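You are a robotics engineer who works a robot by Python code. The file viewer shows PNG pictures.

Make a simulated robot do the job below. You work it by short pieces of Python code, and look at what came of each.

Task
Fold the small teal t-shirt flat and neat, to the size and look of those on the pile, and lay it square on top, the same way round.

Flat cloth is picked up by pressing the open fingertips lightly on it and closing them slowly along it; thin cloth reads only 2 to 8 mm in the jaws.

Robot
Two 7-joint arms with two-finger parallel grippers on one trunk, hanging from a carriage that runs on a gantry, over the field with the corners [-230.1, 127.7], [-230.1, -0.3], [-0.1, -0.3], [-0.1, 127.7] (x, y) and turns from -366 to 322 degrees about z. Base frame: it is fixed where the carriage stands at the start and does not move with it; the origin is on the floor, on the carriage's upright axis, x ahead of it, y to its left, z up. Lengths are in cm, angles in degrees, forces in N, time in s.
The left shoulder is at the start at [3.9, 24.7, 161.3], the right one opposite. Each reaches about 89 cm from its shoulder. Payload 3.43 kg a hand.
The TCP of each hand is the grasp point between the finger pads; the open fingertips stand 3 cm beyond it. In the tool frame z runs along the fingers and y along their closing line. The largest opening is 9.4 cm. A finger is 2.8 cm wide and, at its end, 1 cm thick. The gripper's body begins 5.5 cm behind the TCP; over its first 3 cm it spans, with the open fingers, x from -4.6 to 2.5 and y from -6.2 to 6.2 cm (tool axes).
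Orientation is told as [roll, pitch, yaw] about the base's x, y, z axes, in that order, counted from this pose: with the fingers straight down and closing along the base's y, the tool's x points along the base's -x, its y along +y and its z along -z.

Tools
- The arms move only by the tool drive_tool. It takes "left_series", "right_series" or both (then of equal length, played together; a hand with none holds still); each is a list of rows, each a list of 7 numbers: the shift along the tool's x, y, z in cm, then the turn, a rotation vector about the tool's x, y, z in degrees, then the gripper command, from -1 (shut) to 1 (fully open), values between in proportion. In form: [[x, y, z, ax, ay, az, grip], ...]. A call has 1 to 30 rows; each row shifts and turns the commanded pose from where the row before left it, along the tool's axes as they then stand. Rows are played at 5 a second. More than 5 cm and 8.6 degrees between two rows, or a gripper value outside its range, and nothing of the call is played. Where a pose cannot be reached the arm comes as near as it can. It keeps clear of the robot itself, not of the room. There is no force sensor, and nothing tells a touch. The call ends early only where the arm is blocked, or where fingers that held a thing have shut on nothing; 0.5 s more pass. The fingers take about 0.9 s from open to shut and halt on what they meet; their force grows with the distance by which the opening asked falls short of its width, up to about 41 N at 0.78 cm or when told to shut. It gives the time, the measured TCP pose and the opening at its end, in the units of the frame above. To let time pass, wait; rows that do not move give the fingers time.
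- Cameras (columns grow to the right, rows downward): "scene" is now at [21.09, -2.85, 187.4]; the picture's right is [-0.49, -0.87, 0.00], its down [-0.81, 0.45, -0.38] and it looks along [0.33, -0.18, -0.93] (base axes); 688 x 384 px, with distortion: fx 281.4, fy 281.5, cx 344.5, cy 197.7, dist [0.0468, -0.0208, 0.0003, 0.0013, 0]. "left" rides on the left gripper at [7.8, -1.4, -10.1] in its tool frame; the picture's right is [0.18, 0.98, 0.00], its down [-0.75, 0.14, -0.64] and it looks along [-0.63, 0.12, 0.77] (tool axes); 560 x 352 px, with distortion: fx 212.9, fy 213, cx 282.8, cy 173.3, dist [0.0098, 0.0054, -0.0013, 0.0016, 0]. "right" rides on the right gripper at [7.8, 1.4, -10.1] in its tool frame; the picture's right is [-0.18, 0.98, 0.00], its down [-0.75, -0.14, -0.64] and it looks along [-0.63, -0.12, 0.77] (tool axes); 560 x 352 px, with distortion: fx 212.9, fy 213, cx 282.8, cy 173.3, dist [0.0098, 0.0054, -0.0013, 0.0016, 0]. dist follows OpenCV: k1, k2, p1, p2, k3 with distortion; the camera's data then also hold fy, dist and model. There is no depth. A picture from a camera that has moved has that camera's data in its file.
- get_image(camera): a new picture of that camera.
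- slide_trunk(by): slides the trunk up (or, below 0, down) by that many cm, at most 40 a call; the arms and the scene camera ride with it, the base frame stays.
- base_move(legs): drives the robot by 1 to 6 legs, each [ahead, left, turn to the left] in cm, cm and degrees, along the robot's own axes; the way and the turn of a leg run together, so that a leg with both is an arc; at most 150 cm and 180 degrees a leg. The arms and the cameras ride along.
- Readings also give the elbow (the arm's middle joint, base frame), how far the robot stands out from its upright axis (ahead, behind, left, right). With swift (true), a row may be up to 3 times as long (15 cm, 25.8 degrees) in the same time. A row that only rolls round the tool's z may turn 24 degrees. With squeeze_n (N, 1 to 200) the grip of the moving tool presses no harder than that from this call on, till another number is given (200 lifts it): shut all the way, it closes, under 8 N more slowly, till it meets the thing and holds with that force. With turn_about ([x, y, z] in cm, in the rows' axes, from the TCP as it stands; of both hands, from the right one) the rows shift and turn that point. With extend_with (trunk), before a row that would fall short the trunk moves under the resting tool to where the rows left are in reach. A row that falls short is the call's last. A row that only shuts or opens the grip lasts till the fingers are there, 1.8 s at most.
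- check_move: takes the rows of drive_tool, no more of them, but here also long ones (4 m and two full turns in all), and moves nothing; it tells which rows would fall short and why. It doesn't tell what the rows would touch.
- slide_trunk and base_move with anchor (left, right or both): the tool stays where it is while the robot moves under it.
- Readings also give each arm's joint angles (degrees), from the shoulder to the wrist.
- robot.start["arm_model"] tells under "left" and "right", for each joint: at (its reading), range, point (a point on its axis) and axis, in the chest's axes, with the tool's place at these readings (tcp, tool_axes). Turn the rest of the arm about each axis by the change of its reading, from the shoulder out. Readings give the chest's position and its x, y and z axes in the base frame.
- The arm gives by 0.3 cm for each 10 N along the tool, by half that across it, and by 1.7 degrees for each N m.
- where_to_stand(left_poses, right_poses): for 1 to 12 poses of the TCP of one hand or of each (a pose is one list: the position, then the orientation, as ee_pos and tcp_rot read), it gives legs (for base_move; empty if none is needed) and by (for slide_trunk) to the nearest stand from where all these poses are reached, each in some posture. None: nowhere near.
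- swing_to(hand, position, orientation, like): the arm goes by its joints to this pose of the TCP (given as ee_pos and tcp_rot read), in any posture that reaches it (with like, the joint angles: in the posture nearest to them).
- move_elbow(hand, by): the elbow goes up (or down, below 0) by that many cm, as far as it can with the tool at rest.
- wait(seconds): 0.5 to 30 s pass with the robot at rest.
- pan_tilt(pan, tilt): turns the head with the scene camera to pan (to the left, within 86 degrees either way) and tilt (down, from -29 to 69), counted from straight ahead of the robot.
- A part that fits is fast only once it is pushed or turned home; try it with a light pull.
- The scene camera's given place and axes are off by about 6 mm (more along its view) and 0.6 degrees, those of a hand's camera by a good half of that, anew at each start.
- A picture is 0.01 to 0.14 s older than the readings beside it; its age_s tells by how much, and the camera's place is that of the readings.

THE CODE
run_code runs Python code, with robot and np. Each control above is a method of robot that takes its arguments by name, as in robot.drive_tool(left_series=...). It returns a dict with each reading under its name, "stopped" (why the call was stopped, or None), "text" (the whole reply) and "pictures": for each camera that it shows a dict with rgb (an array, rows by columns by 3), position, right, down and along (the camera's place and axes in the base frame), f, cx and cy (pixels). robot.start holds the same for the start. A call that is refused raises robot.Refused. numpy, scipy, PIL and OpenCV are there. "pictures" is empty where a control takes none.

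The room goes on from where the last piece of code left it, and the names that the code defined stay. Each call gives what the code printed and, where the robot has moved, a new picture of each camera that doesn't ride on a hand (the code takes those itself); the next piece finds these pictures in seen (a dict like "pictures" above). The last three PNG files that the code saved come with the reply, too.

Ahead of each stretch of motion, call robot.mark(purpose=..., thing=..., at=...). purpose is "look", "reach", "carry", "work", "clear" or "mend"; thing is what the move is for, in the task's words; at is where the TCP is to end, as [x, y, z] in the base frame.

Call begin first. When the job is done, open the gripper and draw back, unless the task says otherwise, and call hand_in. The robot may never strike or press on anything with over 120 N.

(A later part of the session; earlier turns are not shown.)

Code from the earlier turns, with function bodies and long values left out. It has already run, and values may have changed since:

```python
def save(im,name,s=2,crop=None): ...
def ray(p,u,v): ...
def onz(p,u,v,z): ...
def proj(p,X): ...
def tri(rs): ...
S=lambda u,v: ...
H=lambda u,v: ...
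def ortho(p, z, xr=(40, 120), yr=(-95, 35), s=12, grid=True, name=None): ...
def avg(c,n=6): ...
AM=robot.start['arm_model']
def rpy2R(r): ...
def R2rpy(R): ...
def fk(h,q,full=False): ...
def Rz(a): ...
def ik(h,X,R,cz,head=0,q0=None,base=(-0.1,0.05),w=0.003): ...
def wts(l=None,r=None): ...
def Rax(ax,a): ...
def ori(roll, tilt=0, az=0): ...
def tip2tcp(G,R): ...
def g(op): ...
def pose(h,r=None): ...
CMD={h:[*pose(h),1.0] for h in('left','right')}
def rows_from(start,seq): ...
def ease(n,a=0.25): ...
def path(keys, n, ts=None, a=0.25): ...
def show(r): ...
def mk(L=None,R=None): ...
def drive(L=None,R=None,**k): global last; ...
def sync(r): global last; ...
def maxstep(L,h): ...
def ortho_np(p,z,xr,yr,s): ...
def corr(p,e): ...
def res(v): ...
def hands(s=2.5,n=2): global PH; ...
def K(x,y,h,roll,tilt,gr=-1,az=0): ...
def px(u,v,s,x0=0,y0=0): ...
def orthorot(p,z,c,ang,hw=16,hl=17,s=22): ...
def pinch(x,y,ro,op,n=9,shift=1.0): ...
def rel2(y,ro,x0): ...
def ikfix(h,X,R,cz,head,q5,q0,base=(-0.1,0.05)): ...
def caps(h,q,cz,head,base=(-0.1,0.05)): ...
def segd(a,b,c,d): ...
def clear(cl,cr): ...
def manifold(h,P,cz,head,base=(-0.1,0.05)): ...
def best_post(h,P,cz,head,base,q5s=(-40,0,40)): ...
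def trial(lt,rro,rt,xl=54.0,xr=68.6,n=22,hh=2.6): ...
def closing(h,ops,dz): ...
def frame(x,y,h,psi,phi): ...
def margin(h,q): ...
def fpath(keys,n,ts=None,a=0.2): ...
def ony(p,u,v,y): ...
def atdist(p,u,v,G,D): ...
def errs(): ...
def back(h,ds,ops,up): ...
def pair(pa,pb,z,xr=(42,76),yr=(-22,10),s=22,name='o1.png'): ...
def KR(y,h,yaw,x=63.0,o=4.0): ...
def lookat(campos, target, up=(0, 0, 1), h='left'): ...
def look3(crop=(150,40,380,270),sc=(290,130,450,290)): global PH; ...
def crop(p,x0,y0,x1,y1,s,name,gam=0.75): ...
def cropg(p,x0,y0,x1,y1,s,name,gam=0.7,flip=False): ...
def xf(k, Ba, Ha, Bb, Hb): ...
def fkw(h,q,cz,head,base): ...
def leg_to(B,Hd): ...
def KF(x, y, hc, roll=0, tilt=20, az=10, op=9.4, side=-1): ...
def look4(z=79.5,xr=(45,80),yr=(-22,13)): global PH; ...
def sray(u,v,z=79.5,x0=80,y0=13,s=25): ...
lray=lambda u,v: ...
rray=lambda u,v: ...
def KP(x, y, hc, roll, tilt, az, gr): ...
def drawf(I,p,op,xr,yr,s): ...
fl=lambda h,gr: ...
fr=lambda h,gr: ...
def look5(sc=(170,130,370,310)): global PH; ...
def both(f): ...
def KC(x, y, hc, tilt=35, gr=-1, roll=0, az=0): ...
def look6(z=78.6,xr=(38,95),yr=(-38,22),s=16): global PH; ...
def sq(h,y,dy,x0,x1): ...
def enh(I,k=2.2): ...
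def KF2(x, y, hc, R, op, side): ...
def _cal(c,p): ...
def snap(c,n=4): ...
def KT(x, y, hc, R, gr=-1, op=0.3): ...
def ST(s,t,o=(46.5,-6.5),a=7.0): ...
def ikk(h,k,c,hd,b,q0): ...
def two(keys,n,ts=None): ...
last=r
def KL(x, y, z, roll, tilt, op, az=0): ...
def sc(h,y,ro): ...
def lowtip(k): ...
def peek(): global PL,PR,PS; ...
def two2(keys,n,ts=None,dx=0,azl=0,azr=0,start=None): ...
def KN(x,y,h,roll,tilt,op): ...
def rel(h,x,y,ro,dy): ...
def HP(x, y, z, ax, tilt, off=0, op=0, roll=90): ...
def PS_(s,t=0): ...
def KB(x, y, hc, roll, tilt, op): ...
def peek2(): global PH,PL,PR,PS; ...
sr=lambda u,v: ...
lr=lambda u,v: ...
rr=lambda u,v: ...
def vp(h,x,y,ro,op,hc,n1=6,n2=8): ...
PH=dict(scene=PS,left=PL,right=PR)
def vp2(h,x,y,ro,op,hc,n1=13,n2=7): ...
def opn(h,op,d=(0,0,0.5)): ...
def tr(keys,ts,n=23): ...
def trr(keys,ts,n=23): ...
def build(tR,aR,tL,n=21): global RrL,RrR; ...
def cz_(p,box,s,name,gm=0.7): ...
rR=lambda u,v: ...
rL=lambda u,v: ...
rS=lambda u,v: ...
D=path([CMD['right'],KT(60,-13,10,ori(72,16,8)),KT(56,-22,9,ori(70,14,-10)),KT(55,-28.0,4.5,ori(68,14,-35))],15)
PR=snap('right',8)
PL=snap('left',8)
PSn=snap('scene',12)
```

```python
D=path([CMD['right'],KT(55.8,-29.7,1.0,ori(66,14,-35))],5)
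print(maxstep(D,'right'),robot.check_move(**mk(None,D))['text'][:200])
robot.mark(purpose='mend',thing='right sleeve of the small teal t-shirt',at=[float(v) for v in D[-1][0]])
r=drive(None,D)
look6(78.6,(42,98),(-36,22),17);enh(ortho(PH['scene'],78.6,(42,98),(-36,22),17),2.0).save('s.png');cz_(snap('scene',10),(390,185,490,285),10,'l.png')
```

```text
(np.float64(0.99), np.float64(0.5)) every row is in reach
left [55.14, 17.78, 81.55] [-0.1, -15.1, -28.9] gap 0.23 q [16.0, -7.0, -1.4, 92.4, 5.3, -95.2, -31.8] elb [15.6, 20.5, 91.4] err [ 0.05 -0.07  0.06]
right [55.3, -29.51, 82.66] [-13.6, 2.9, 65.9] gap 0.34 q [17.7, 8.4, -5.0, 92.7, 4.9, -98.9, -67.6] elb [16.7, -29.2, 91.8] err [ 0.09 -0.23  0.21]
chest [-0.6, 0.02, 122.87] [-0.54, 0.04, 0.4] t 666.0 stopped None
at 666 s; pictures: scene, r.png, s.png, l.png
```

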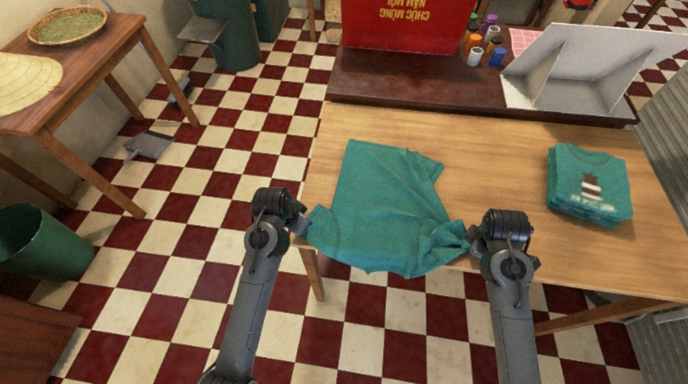

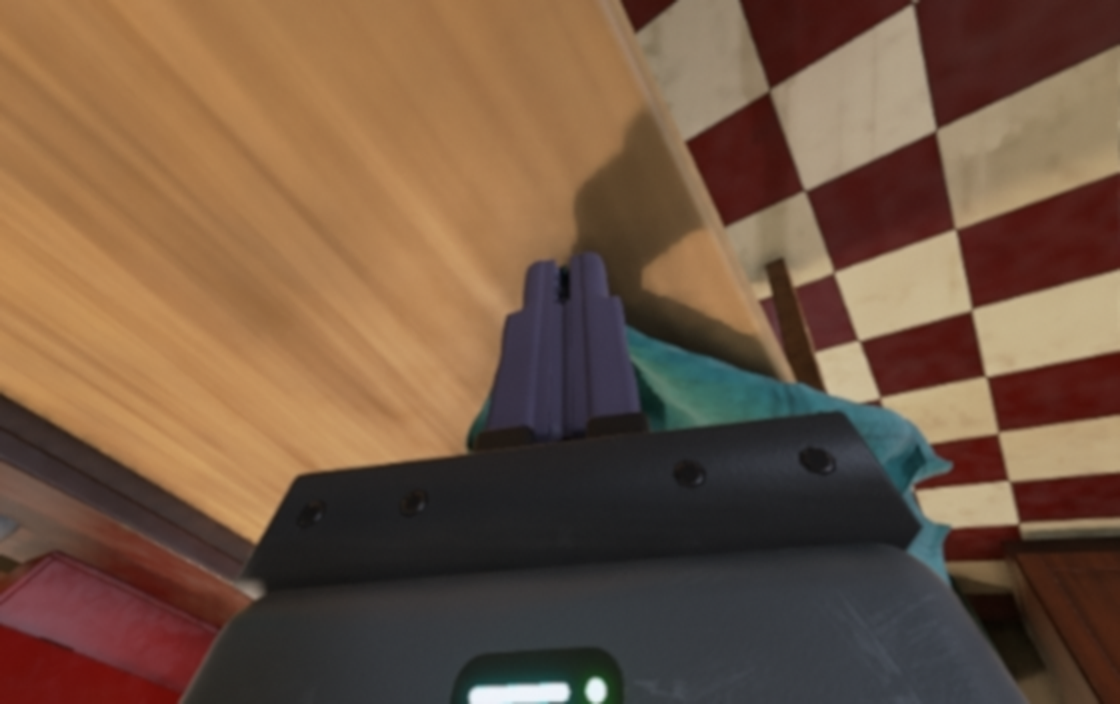

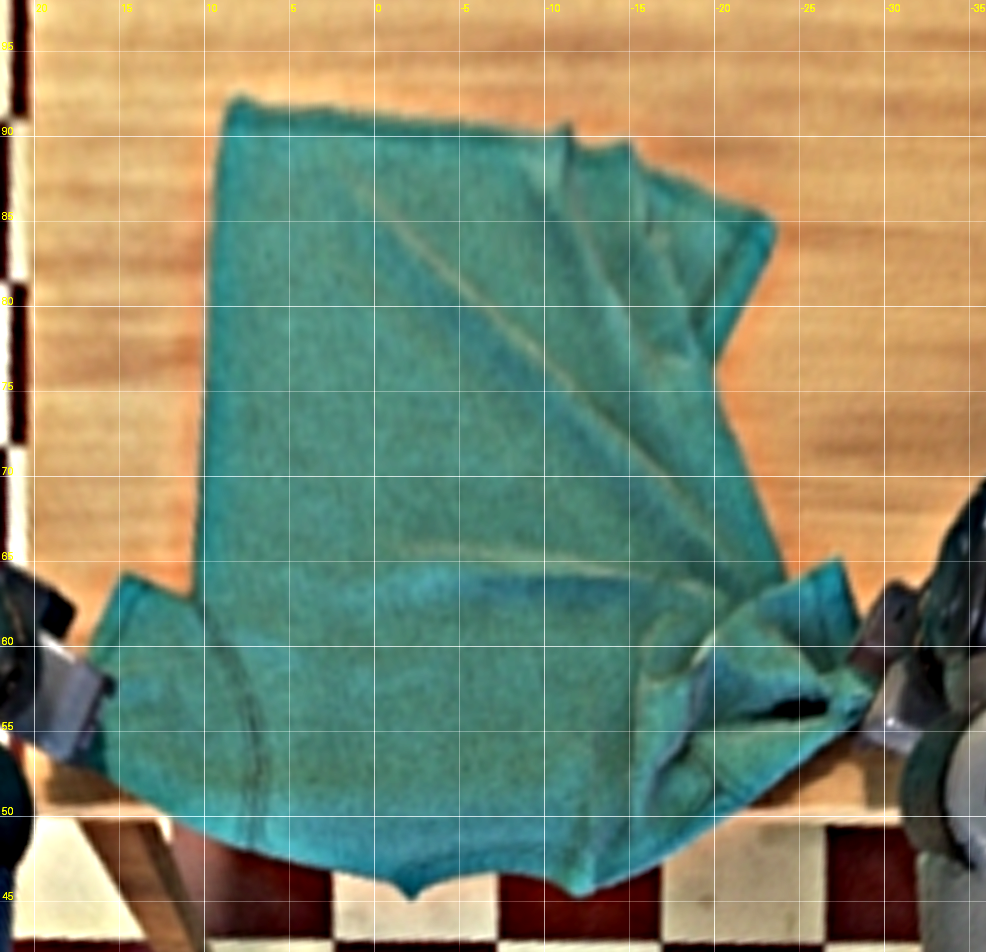

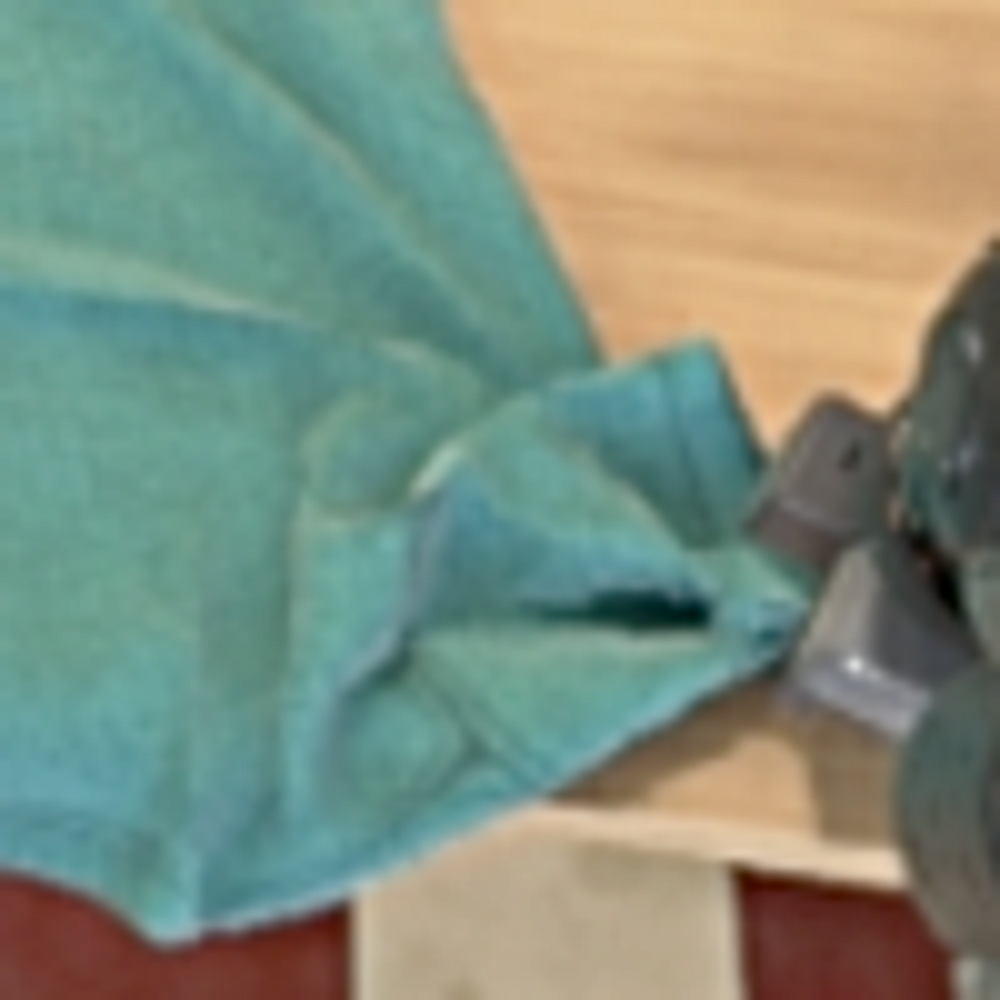

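```python
Rb=CMD['right'][1];X=CMD['right'][0]
B=[(X+[0,-0.1*i,0.1*i],Rb,g(o)) for i,o in enumerate((1.3,2.2,2.8,2.8),1)]
D=path([B[-1],KT(56.0,-30.5,4.5,ori(62,15,-25),g(3)),KT(58.5,-27.5,7.5,ori(40,20,0),g(3.5))],8)
print(maxstep(B+D,'right'),robot.check_move(**mk(None,B+D))['text'][:200])
robot.mark(purpose='mend',thing='right cuff of the small teal t-shirt',at=[float(v) for v in D[-1][0]])
r=drive(None,B+D)
look6(78.6,(42,98),(-36,22),17);enh(ortho(PH['right'],79.3,(46,72),(-36,-10),34),1.8).save('s.png');cz_(snap('scene',10),(390,185,490,285),10,'l.png')
```

```text
(np.float64(1.56), np.float64(7.64)) every row is in reach
left [55.15, 17.78, 81.55] [-0.1, -15.1, -28.9] gap 0.23 q [16.0, -7.0, -1.5, 92.4, 5.3, -95.2, -31.8] elb [15.6, 20.5, 91.4] err [ 0.06 -0.07  0.06]
right [57.56, -27.71, 89.36] [-13.0, -15.0, 41.7] gap 3.57 q [20.7, 2.6, -0.2, 98.7, 14.9, -99.9, -54.3] elb [18.4, -26.1, 92.3] err [ 0.09 -0.21  0.22]
chest [-0.6, 0.02, 122.87] [-0.54, 0.04, 0.4] t 669.3 stopped None
at 669 s; pictures: scene, r.png, s.png, l.png
```

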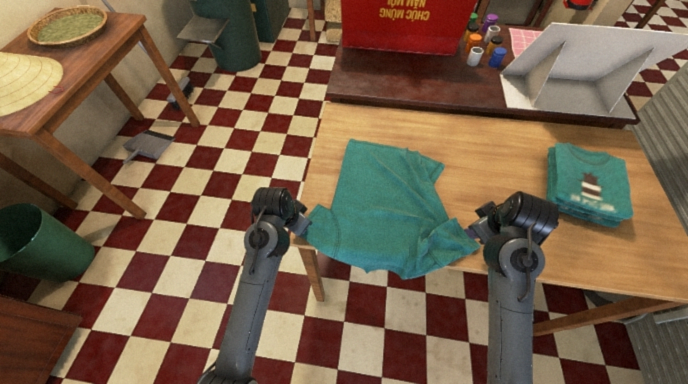

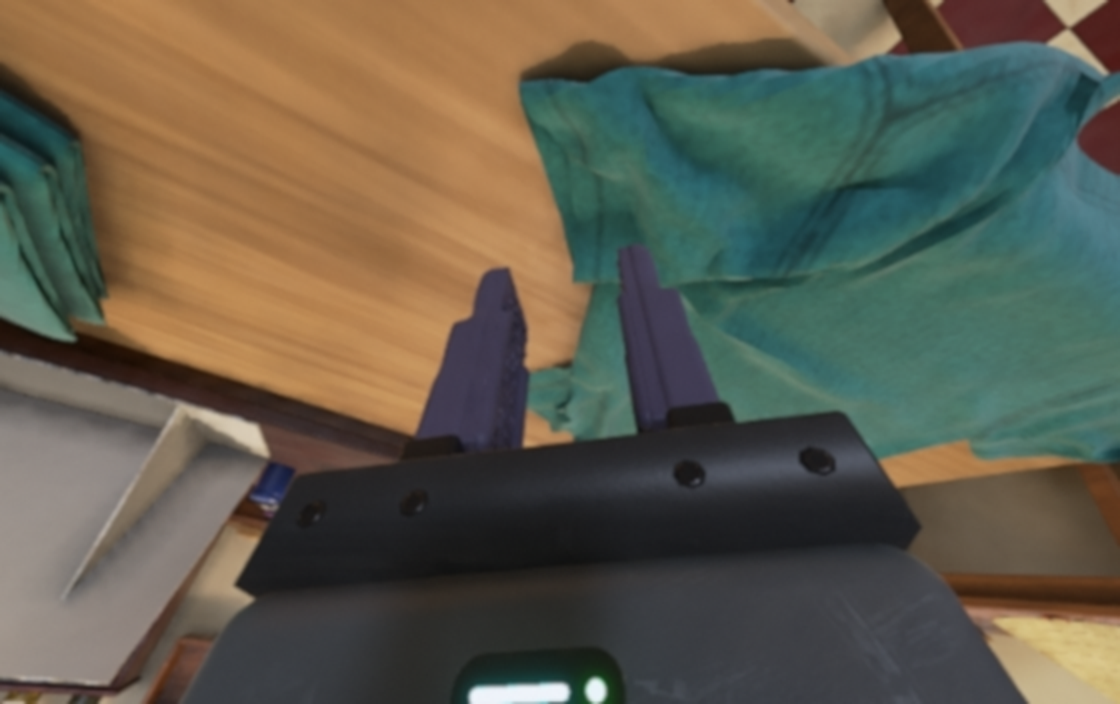

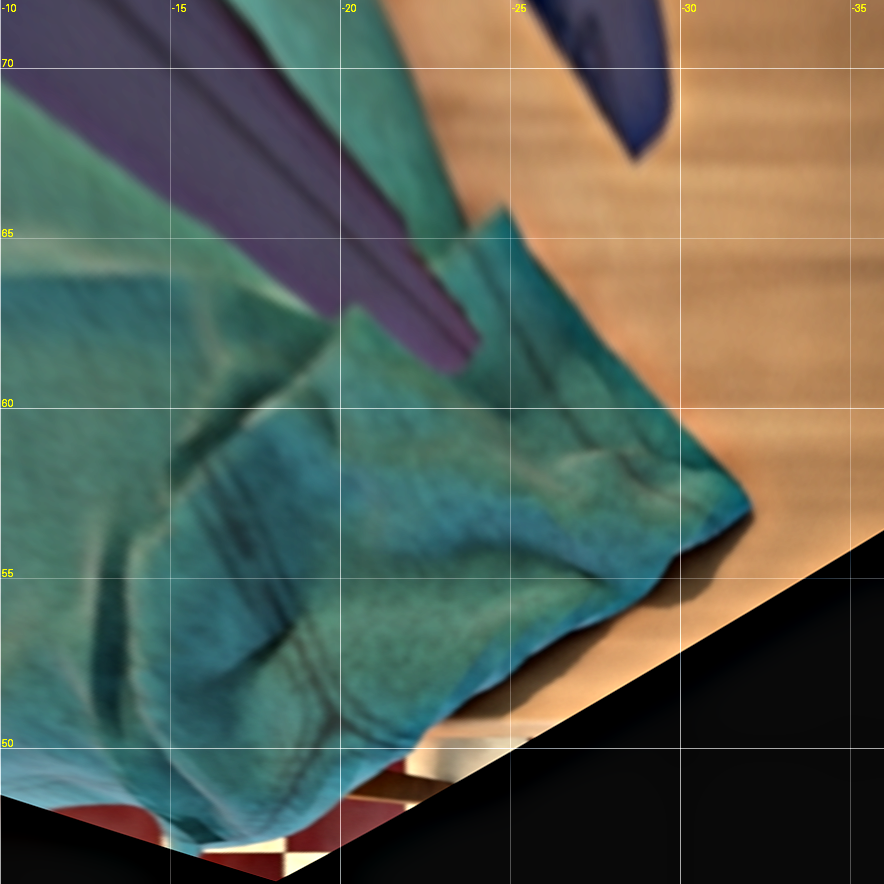

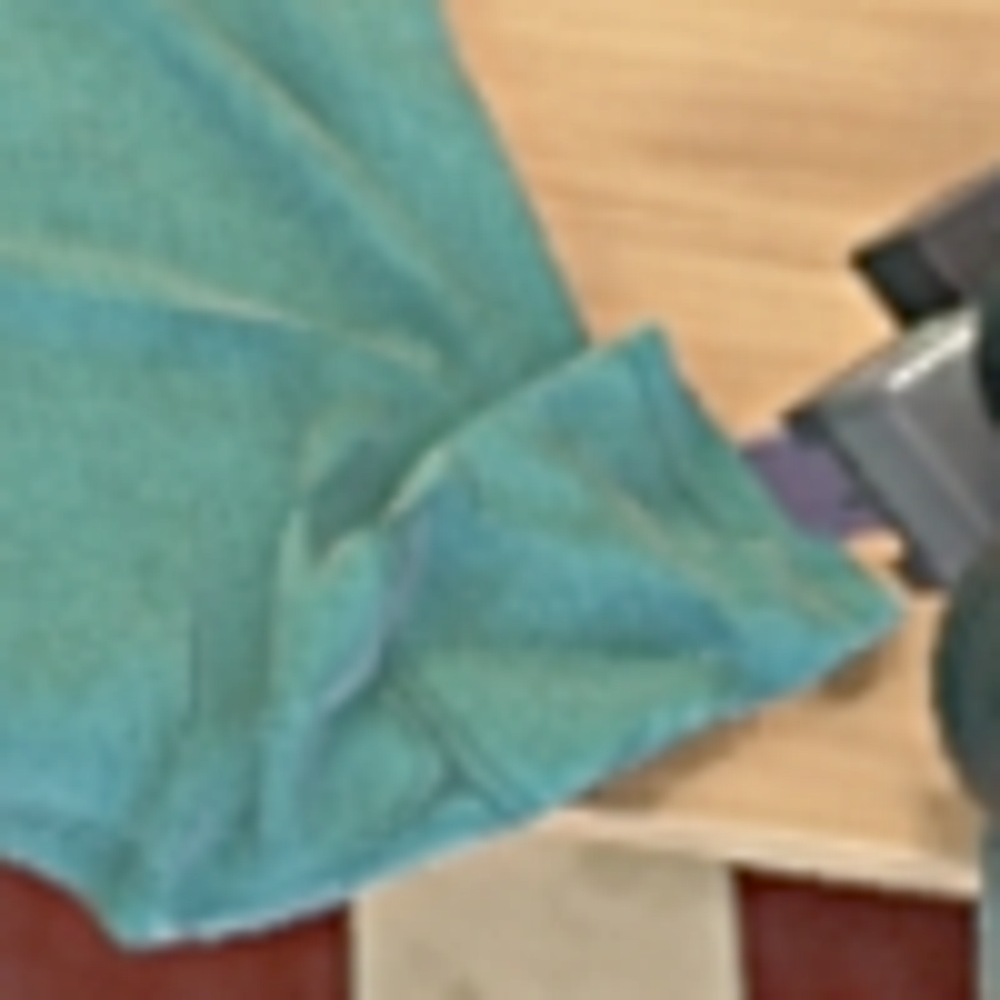

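```python
R_=path([CMD['right'],K(66,-25,9,20,30,g(3.6),0),K(76,-22.5,9,-22,40,g(3.6),-10)],13)
L_=path([CMD['left'],KT(55.75,17.45,0.15,ori(-29,27,-22))],13)
print(maxstep(R_,'right'),robot.check_move(**mk(L_,R_))['text'][:300])
for hd in (40,45,50,55):
    out=[]
    for h,k in (('left',L_[-1]),('right',R_[-1]),('right',KT(92,-24,0,ori(-15,22,-15))),('right',KT(92,9,0,ori(0,28,10))),('left',KT(55,-9,1,ori(29,32,-5)))):
        q,e,a=ik(h,k[0],k[1],122.85,hd,last[h+'_joint angles'],base=(-0.5,0.05));out.append((round(e,1),round(q[3]),round(q[5])))
    print(hd,out)
```

```text
(np.float64(1.96), np.float64(7.97)) every row is in reach
40 [(np.float64(0.0), 53, -66), (np.float64(0.0), 102, -74), (np.float64(0.0), 18, -57), (np.float64(1.4), 10, -46), (np.float64(6.0), 67, -60)]
45 [(np.float64(0.2), 37, -37), (np.float64(0.0), 105, -75), (np.float64(0.0), 30, -62), (np.float64(0.0), 15, -49), (np.float64(7.6), 69, -59)]
50 [(np.float64(2.0), 41, -25), (np.float64(0.0), 107, -76), (np.float64(0.0), 37, -64), (np.float64(0.0), 33, -55), (np.float64(9.2), 72, -58)]
55 [(np.float64(3.9), 47, -25), (np.float64(0.0), 109, -77), (np.float64(0.0), 41, -66), (np.float64(0.0), 42, -59), (np.float64(10.6), 74, -58)]
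at 669 s; pictures: scene
```

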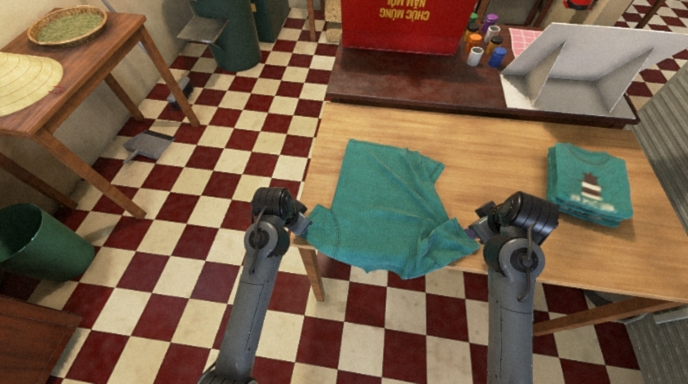

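```python
for k in (KT(92.5,-24.5,0,ori(-15,30,-12)),KT(84,-22,0,ori(-30,22,-30))):
    q,e,a=ik('right',k[0],k[1],122.85,37,last['right_joint angles'],base=(-0.5,0.05));print(round(e,1),q.round())
robot.mark(purpose='mend',thing='right hem corner of the small teal t-shirt',at=[83,-22.5,82])
r=drive(L_,R_)
r=robot.base_move(legs=[leg_to((-0.5,0.1),37)],anchor='both');sync(r);show(r)
r=robot.pan_tilt(pan=-45,tilt=58);sync(r)
look6(78.6,(42,98),(-36,22),17);enh(ortho(PH['right'],78.8,(66,96),(-32,-4),32),1.8).save('l.png');enh(ortho(PH['scene'],78.6,(42,98),(-36,22),17),2.0).save('s.png')
```

```text
0.0 [ 48.  29.  33.  30.  15. -52.  -7.]
0.0 [ 36.  21.  25.  54.  40. -72.  -5.]
left [54.61, 17.87, 81.76] [3.4, -26.8, -29.9] gap 0.23 q [8.7, -11.7, 3.2, 100.2, 2.7, -83.9, -36.2] elb [11.5, 18.0, 90.5] err [ 0.12 -0.09  0.04]
right [74.22, -22.35, 89.64] [10.0, -39.0, -25.6] gap 3.57 q [40.8, -12.0, 3.8, 63.3, 36.7, -57.8, -16.1] elb [27.5, -17.7, 99.8] err [ 0.12 -0.18  0.14]
chest [-0.59, 0.01, 122.87] [-0.54, 0.04, 0.4] t 672.7 stopped None
left [54.59, 17.74, 81.75] [3.4, -26.8, -29.7] gap 0.23 q [9.0, -11.6, 2.1, 99.5, 2.9, -83.7, -35.7] elb [11.4, 18.1, 90.59] err [0. 0. 0.]
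right [74.21, -22.48, 89.73] [9.9, -39.1, -25.3] gap 3.57 q [40.2, -11.4, 4.3, 64.6, 36.7, -58.5, -16.6] elb [27.6, -17.7, 99.5] err [0. 0. 0.]
chest [-0.6, 0.01, 122.87] [-0.82, 0.2, 1.0] t 673.8 stopped None
at 676 s; pictures: scene, r.png, l.png, s.png
```

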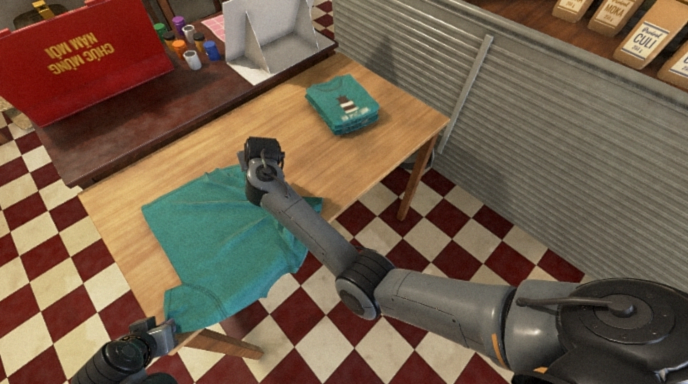

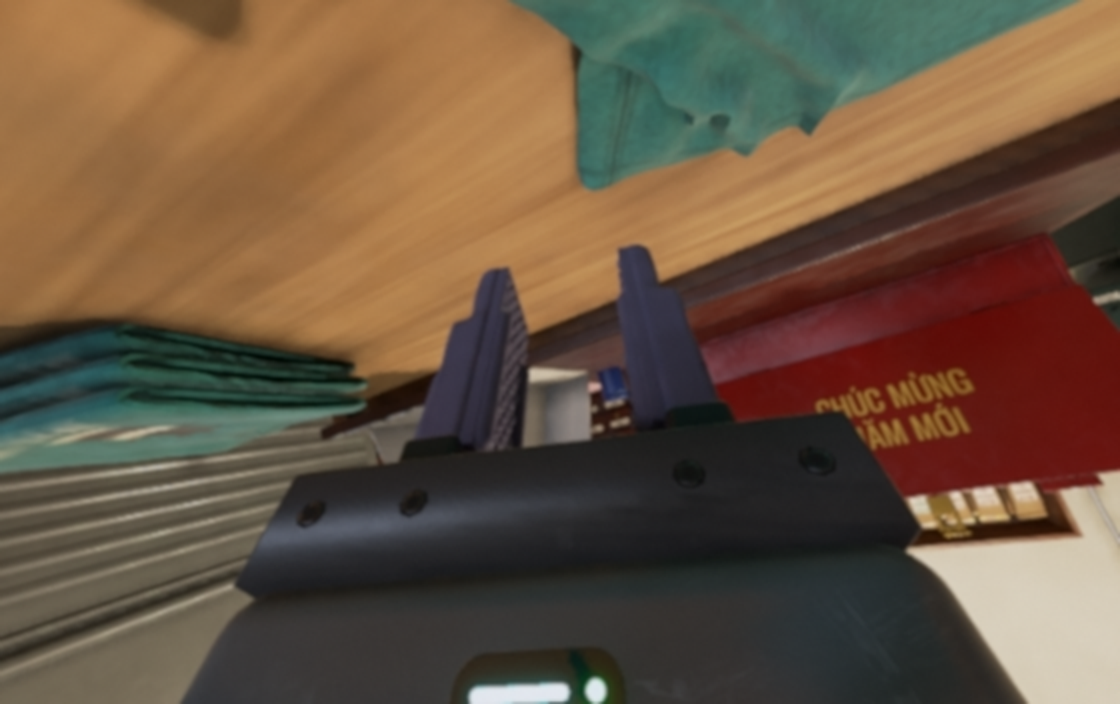

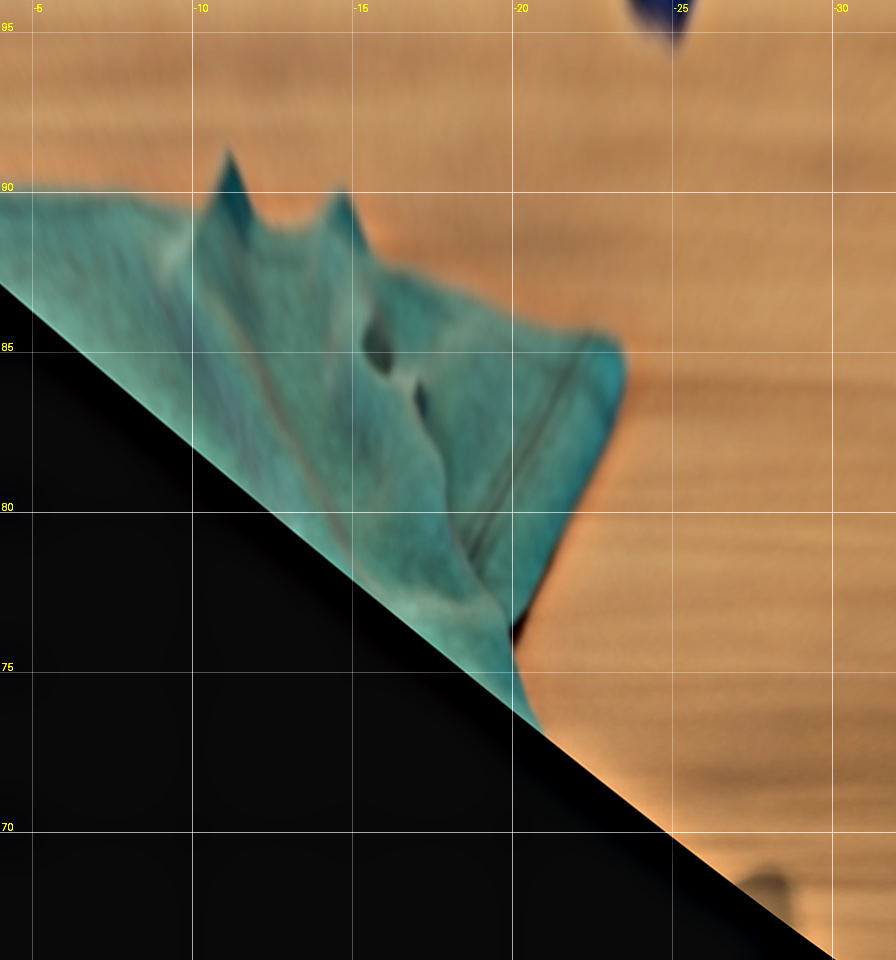

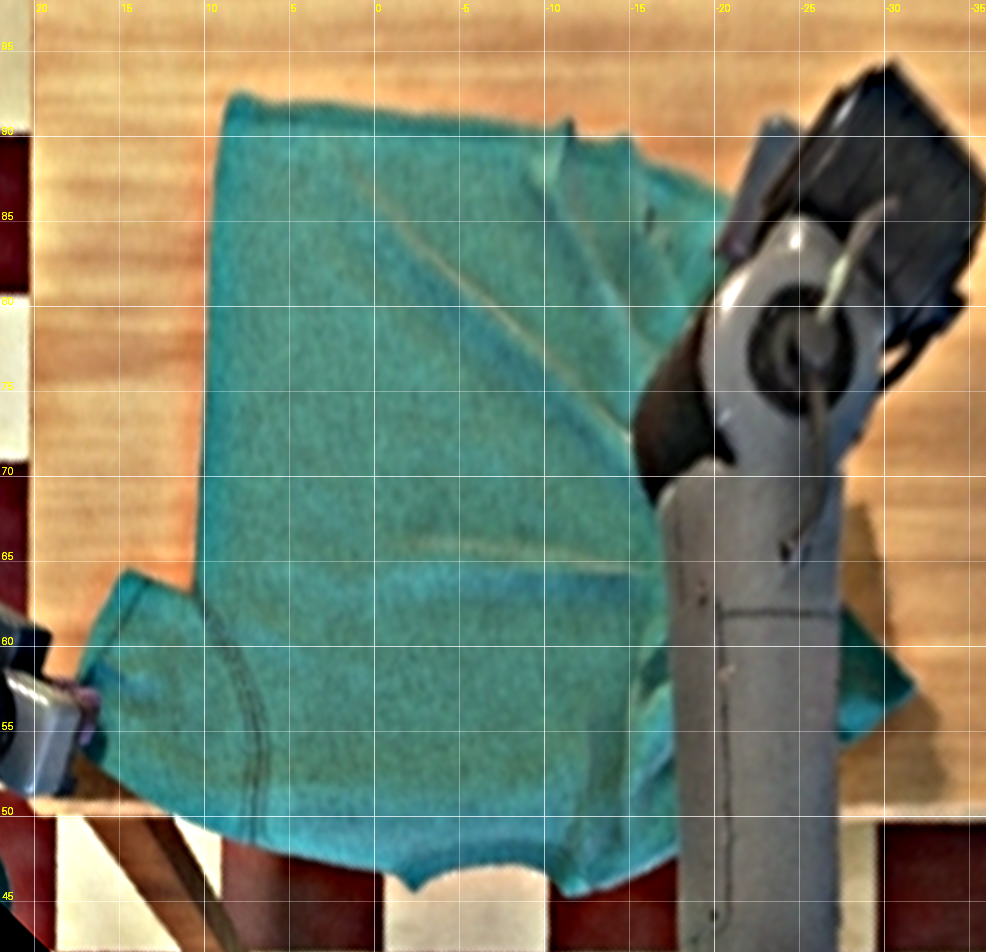

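```python
print(last['text'][:1500])
print(leg_to((-0.5,0.1),37))
```

```text
clock: 675.5
left_ee_pos: [54.59, 17.76, 81.75]
left_tcp_rot: [3.4, -26.8, -29.7]
left_finger_gap: 0.23
left_joint angles: [9.0, -11.6, 2.1, 99.6, 2.9, -83.7, -35.7]
left_elbow: [11.4, 18.1, 90.59]
right_ee_pos: [74.21, -22.45, 89.73]
right_tcp_rot: [9.9, -39.1, -25.3]
right_finger_gap: 3.57
right_joint angles: [40.2, -11.4, 4.2, 64.6, 36.7, -58.5, -16.6]
right_elbow: [27.6, -17.7, 99.5]
trunk travel left (down, up): [-38.2, 39.9]
robot x, y, heading: [-0.82, 0.2, 1.0]
stands out: [78.0, 9.0, 31.0, 31.0]
chest position: [-0.59, 0.02, 122.87]
chest axes: [[0.9999, 0.0163, 0.0], [-0.0163, 0.9999, 0.0], [0.0, 0.0, 1.0]]
head pan, tilt: [-45.0, 57.9]
[0.27450228004016547, -0.20204074196234276, 36.0]
at 676 s; pictures: none, as the robot has not moved
```

```python
rb=robot.base_move(legs=[leg_to((-0.8,0.3),37)],anchor='both');sync(rb);show(rb);print(rb['text'][:600])
```

```text
left [54.56, 17.74, 81.76] [3.4, -26.8, -29.6] gap 0.23 q [9.4, -11.6, 1.2, 98.9, 3.0, -83.6, -35.4] elb [11.3, 18.3, 90.6] err [0. 0. 0.]
right [74.23, -22.5, 89.74] [9.9, -39.1, -25.3] gap 3.57 q [39.6, -10.7, 4.6, 65.8, 37.0, -59.0, -16.8] elb [27.6, -17.7, 99.2] err [0. 0. 0.]
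chest [-0.6, 0.03, 122.87] [-0.73, 0.21, 1.9] t 676.2 stopped None
clock: 676.2
left_ee_pos: [54.56, 17.74, 81.76]
left_tcp_rot: [3.4, -26.8, -29.6]
left_finger_gap: 0.23
left_joint angles: [9.4, -11.6, 1.2, 98.9, 3.0, -83.6, -35.4]
left_elbow: [11.3, 18.3, 90.6]
right_ee_pos: [74.23, -22.5, 89.74]
right_tcp_rot: [9.9, -39.1, -25.3]
right_finger_gap: 3.57
right_joint angles: [39.6, -10.7, 4.6, 65.8, 37.0, -59.0, -16.8]
right_elbow: [27.6, -17.7, 99.2]
trunk travel left (down, up): [-38.2, 39.9]
robot x, y, heading: [-0.73, 0.21, 1.9]
stands out: [78.0, 9.0, 31.0, 31.0]
chest position: [-0.6, 0.03, 122.87]
chest axes: [[0.9995, 0.0308, 0.0], [-0.0308, 0.9995,
at 676 s; pictures: scene
```

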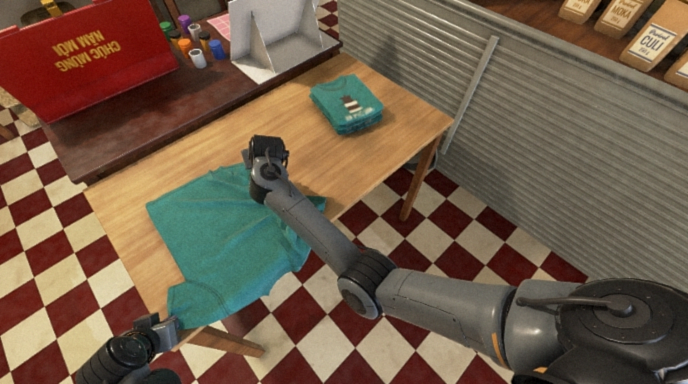

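```python
print(rb['text'][600:]);print([k for k in rb.keys()])
print(AM['left']['range'],AM['right']['range'])
```

```text
0.0001], [0.0, -0.0001, 1.0]]
head pan, tilt: [-45.0, 57.9]
cut short: leg 1
['stopped', 'text', 'clock', 'left_ee_pos', 'left_tcp_rot', 'left_finger_gap', 'left_joint angles', 'left_elbow', 'right_ee_pos', 'right_tcp_rot', 'right_finger_gap', 'right_joint angles', 'right_elbow', 'trunk travel left (down, up)', 'robot x, y, heading', 'stands out', 'chest position', 'chest axes', 'head pan, tilt', 'cut short', 'pictures']
[[-66.0, 170.0], [-23.0, 147.0], [-147.0, 147.0], [2.0, 144.0], [-84.0, 84.0], [-115.0, 115.0], [-172.0, 172.0]] [[-66.0, 170.0], [-23.0, 147.0], [-147.0, 147.0], [2.0, 144.0], [-84.0, 84.0], [-115.0, 115.0], [-172.0, 172.0]]
at 676 s; pictures: none, as the robot has not moved
```

```python
r=robot.pan_tilt(pan=5,tilt=58);sync(r)
L_=path([CMD['left'],KT(55.5,12.5,6.8,ori(-17,29,-15)),KT(55.2,3.0,12.6,ori(0,32,-10)),KT(54.9,-5.5,8.3,ori(17,32,-8)),KT(54.7,-9.8,3.5,ori(25,32,-6))],19,ts=[0,0.8,2,3,3.7])
R_=path([CMD['right'],K(77,-31,9,-24,40,g(3.6),-10)],19)
print(maxstep(L_,'left'));t=robot.check_move(**mk(L_,R_))['text'];print(t[:400])
if 'every row' in t:
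    robot.mark(purpose='work',thing='left side of the small teal t-shirt',at=[float(v) for v in L_[-1][0]])
    drive(L_,R_)
    look6(78.6,(42,98),(-36,22),17);enh(ortho(PH['scene'],78.6,(42,98),(-36,22),17),2.0).save('s.png')
```

```text
(np.float64(2.49), np.float64(4.04))
every row is in reach
left [53.11, -9.63, 85.25] [-17.9, -27.0, 29.2] gap 0.23 q [28.5, -9.9, -56.1, 79.8, 38.7, -80.6, 41.8] elb [20.1, 16.9, 94.8] err [-0.01  0.    0.06]
right [75.14, -30.68, 89.51] [11.0, -38.6, -27.4] gap 3.57 q [41.8, -6.3, 14.0, 63.7, 28.8, -59.6, -16.9] elb [28.8, -20.7, 99.7] err [ 0.04 -0.01  0.01]
chest [-0.59, 0.02, 122.87] [-0.73, 0.21, 1.8] t 682.0 stopped None
at 682 s; pictures: scene, l.png, r.png, s.png
```

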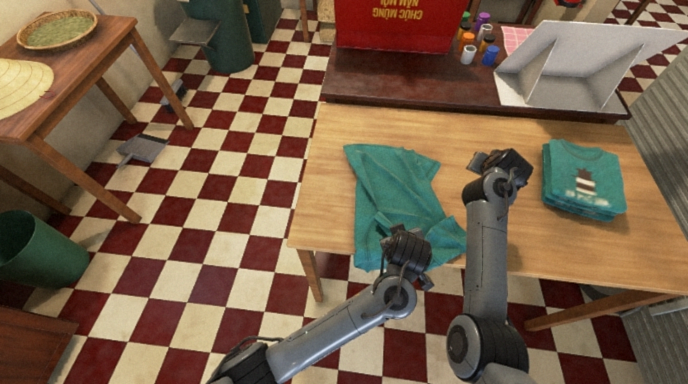

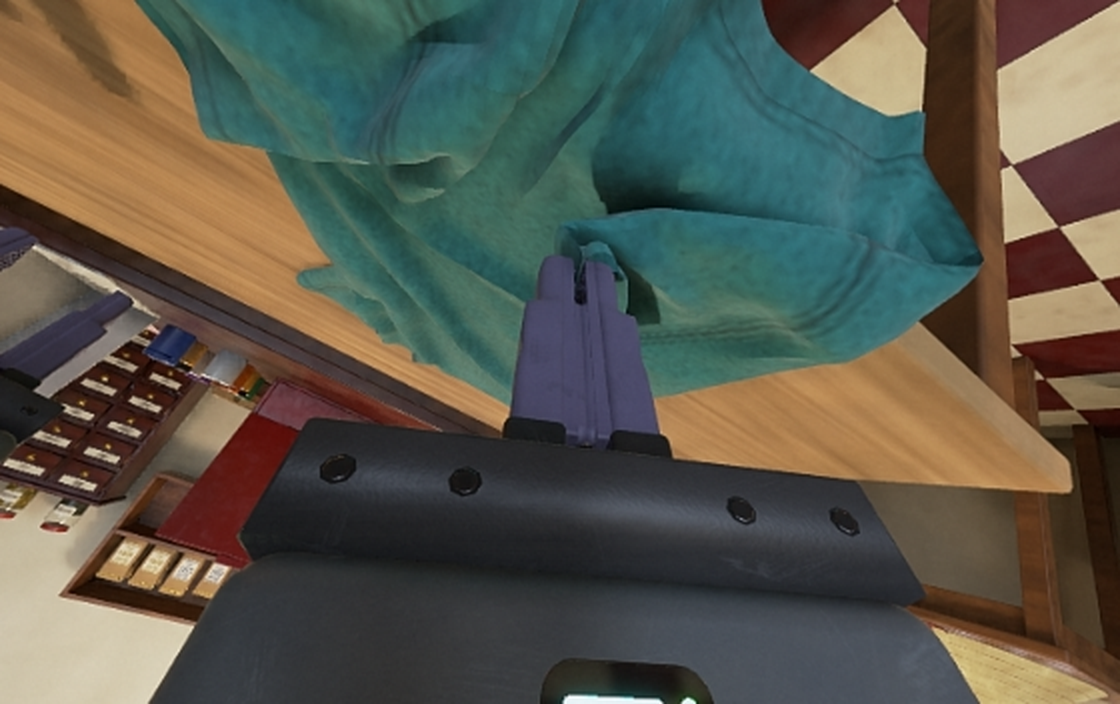

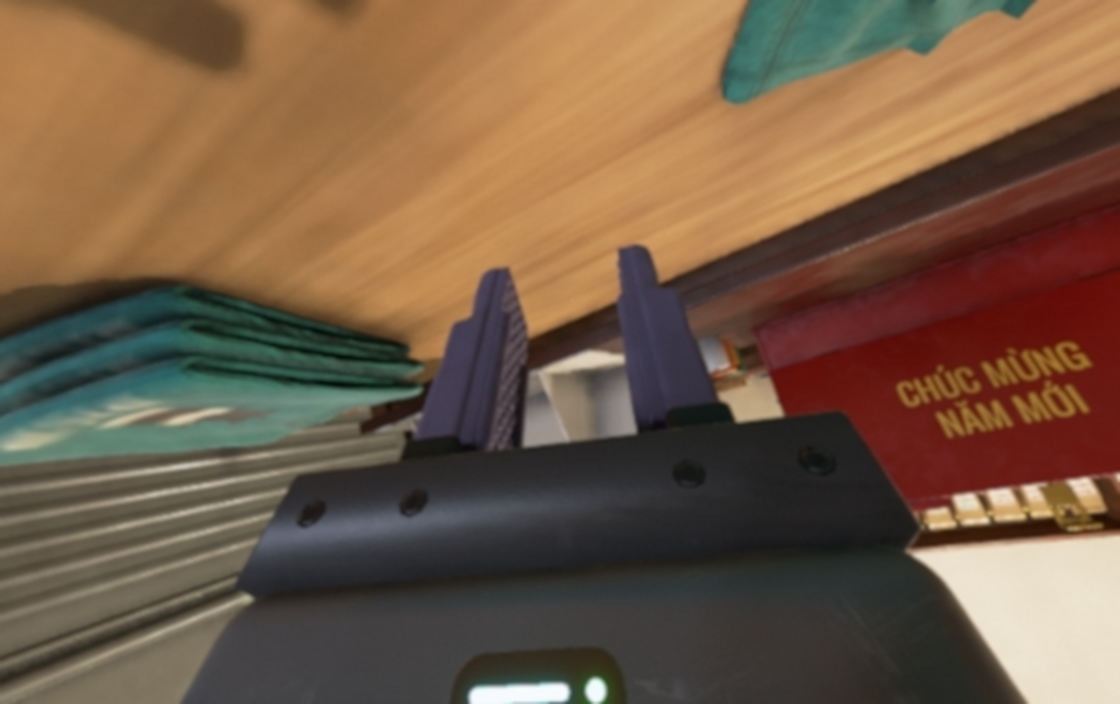

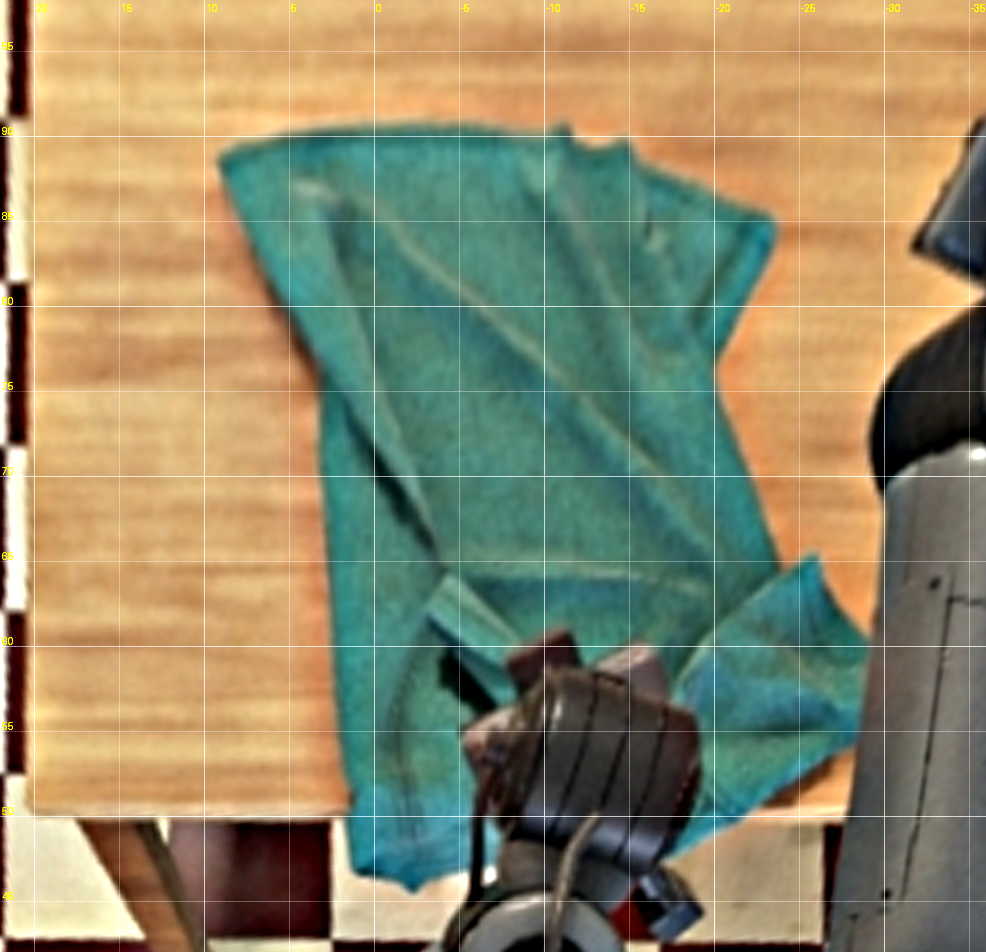

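```python
Rb=ori(27,32,-6)
A=path([CMD['left'],KT(54.4,-8.8,2.8,Rb),KT(54.3,-9.0,0.9,Rb)],5)
B=[KT(54.3-0.05*i,-9.0-0.3*i,0.9+0.15*i,Rb,g(o)) for i,o in enumerate((1.3,2.2,2.8,2.8),1)]
D=path([B[-1],KT(53.0,-10.8,6.0,ori(24,33,-6),g(2.8)),K(54,6,13,5,35,g(2.8),-5),K(55,24,15,-5,35,g(2.8),0)],16,ts=[0,0.25,0.62,1])
print(maxstep(A+B+D,'left'));t=robot.check_move(**mk(A+B+D,None))['text'];print(t[:400])
if 'every row' in t:
    robot.mark(purpose='work',thing='left side of the small teal t-shirt',at=[float(v) for v in A[-1][0]])
    drive(A+B,None)
    robot.mark(purpose='clear',thing='left side of the small teal t-shirt',at=[float(v) for v in D[-1][0]])
    drive(D,None)
    look6(78.6,(42,98),(-36,22),17);enh(ortho(PH['scene'],78.6,(42,98),(-36,22),17),2.0).save('s.png')
```

```text
(np.float64(4.72), np.float64(4.02))
every row is in reach
left [52.49, -9.99, 83.19] [-18.8, -26.3, 31.2] gap 2.85 q [26.4, -10.6, -56.0, 77.9, 39.3, -77.5, 43.1] elb [19.1, 16.4, 94.3] err [-0.03  0.04 -0.01]
right [75.14, -30.67, 89.5] [11.0, -38.6, -27.4] gap 3.57 q [41.8, -6.3, 14.0, 63.7, 28.8, -59.6, -16.9] elb [28.8, -20.7, 99.7] err [ 0.04 -0.    0.  ]
chest [-0.59, 0.02, 122.87] [-0.73, 0.21, 1.8] t 684.6 stopped None
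left [53.2, 24.0, 95.66] [3.4, -34.9, -6.1] gap 2.85 q [13.8, 7.0, -13.0, 117.5, 28.4, -95.7, -20.0] elb [13.6, 28.5, 90.9] err [-0.08  0.    0.  ]
right [75.12, -30.68, 89.49] [11.0, -38.5, -27.4] gap 3.57 q [41.8, -6.4, 14.0, 63.7, 28.8, -59.6, -16.9] elb [28.8, -20.7, 99.7] err [ 0.02 -0.01 -0.01]
chest [-0.6, 0.01, 122.89] [-0.73, 0.21, 1.8] t 688.2 stopped None
at 688 s; pictures: scene, l.png, r.png, s.png
```

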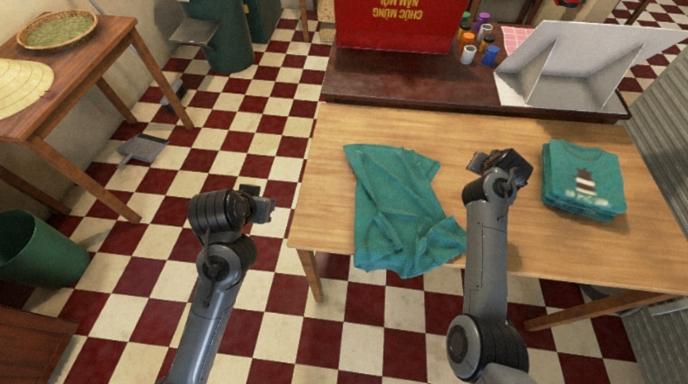

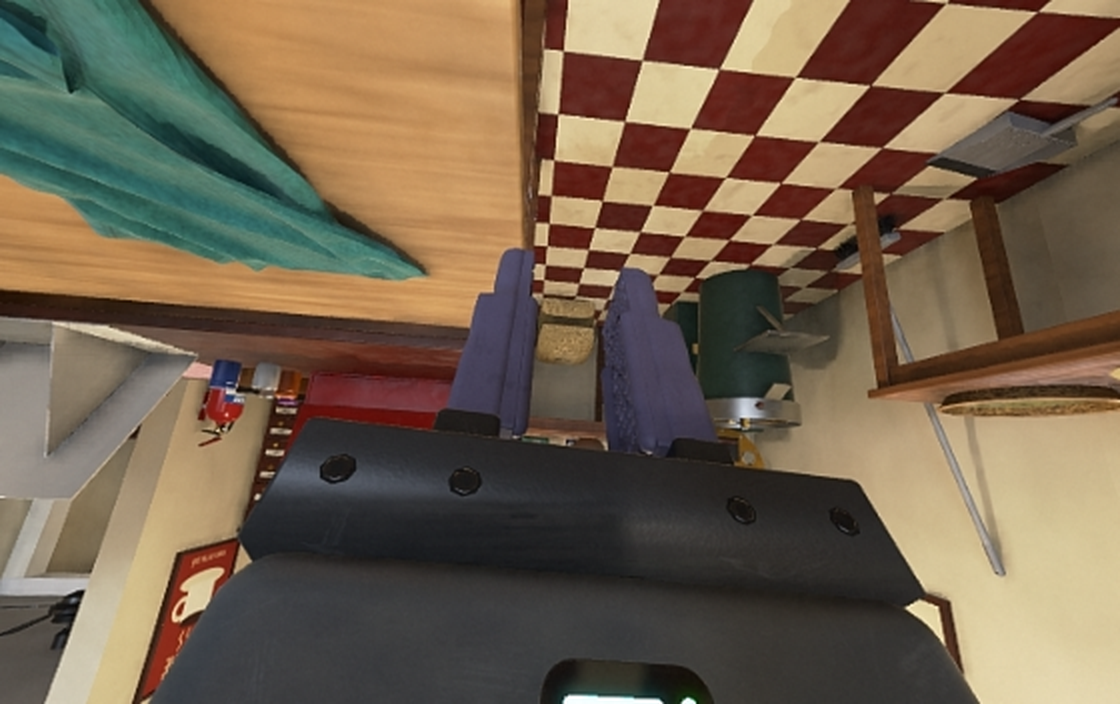

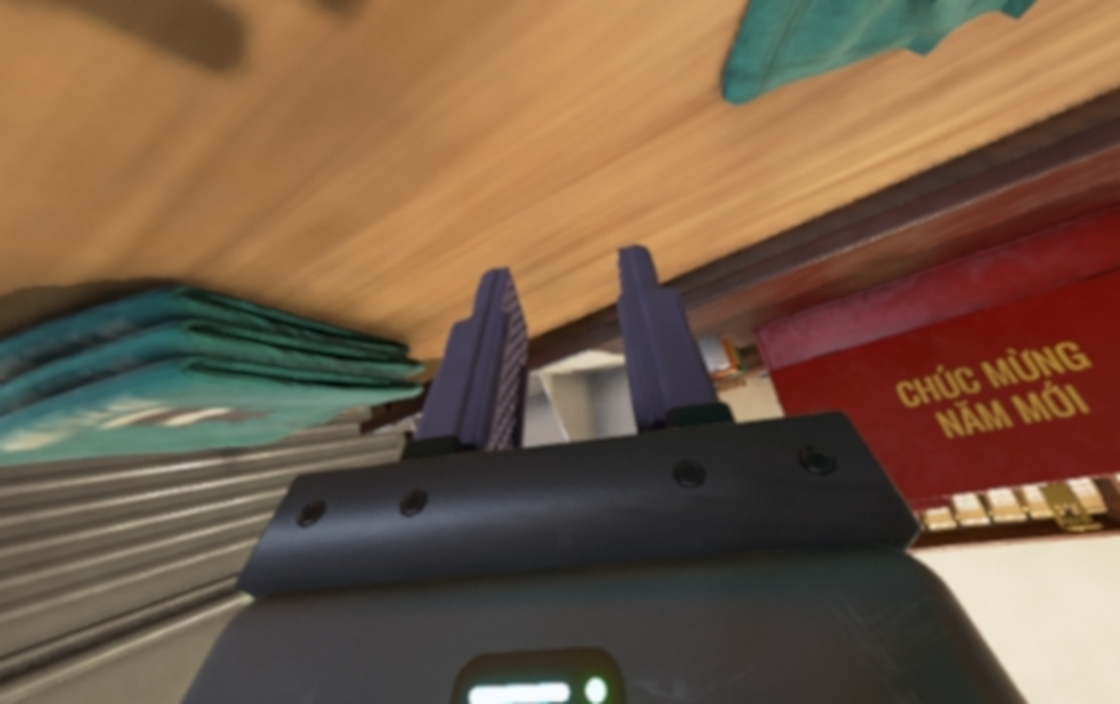

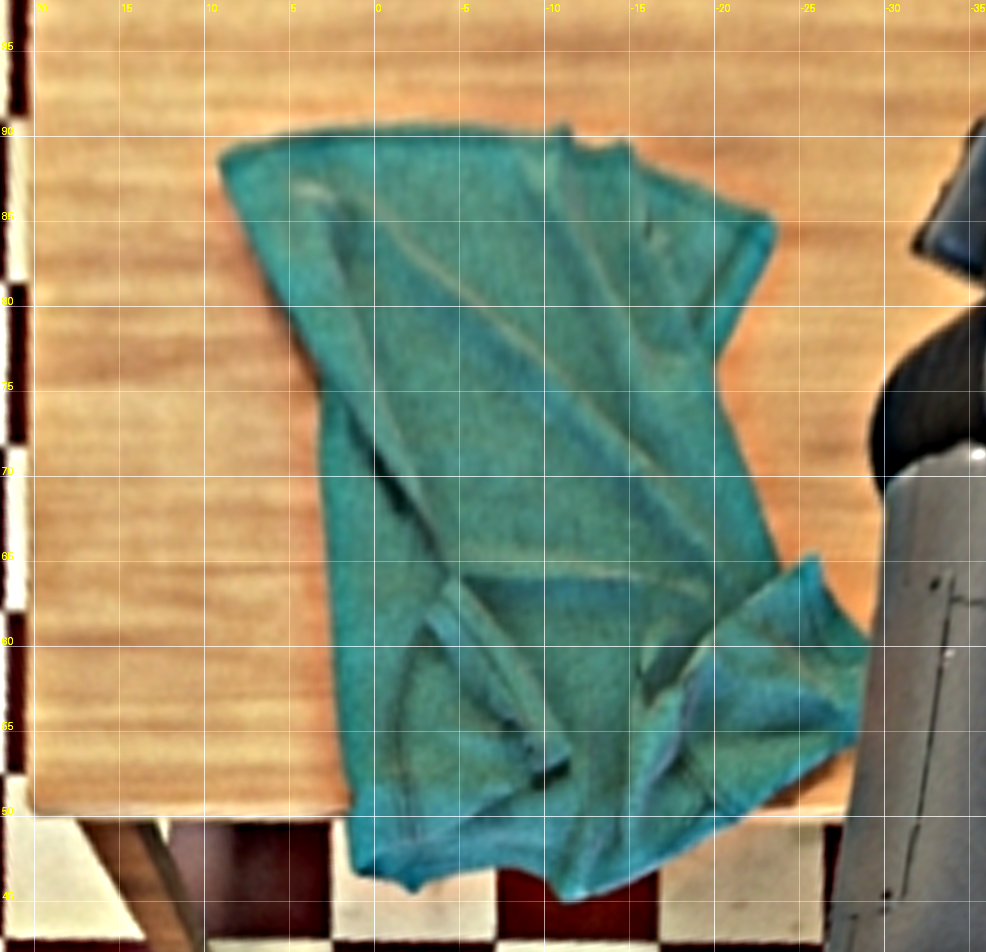

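```python
robot.mark(purpose='mend',thing='right hem corner of the small teal t-shirt',at=[83,-22.5,82])
rb=robot.base_move(legs=[leg_to((-0.7,0.3),50)],anchor='right');sync(rb);show(rb);print(rb.get('cut short'))
r=robot.pan_tilt(pan=-52,tilt=58);sync(r)
look6(78.6,(42,98),(-36,22),17);enh(ortho(PH['right'],78.8,(66,96),(-32,-4),32),1.8).save('l.png');enh(ortho(PH['scene'],78.6,(42,98),(-36,22),17),2.0).save('s.png')
```

```text
left [17.58, 56.23, 95.69] [3.5, -34.9, 42.0] gap 2.85 q [13.9, 7.1, -13.1, 117.5, 28.4, -95.7, -19.9] elb [-12.3, 29.8, 90.9] err [0. 0. 0.]
right [75.0, -30.8, 89.45] [11.4, -38.7, -28.1] gap 3.57 q [20.5, 9.5, 75.2, 101.7, 18.5, -76.9, -26.5] elb [35.3, -8.9, 92.3] err [0. 0. 0.]
chest [-0.59, 0.17, 122.89] [-0.05, 0.28, 49.7] t 695.2 stopped None
None
at 697 s; pictures: scene, r.png, l.png, s.png
```

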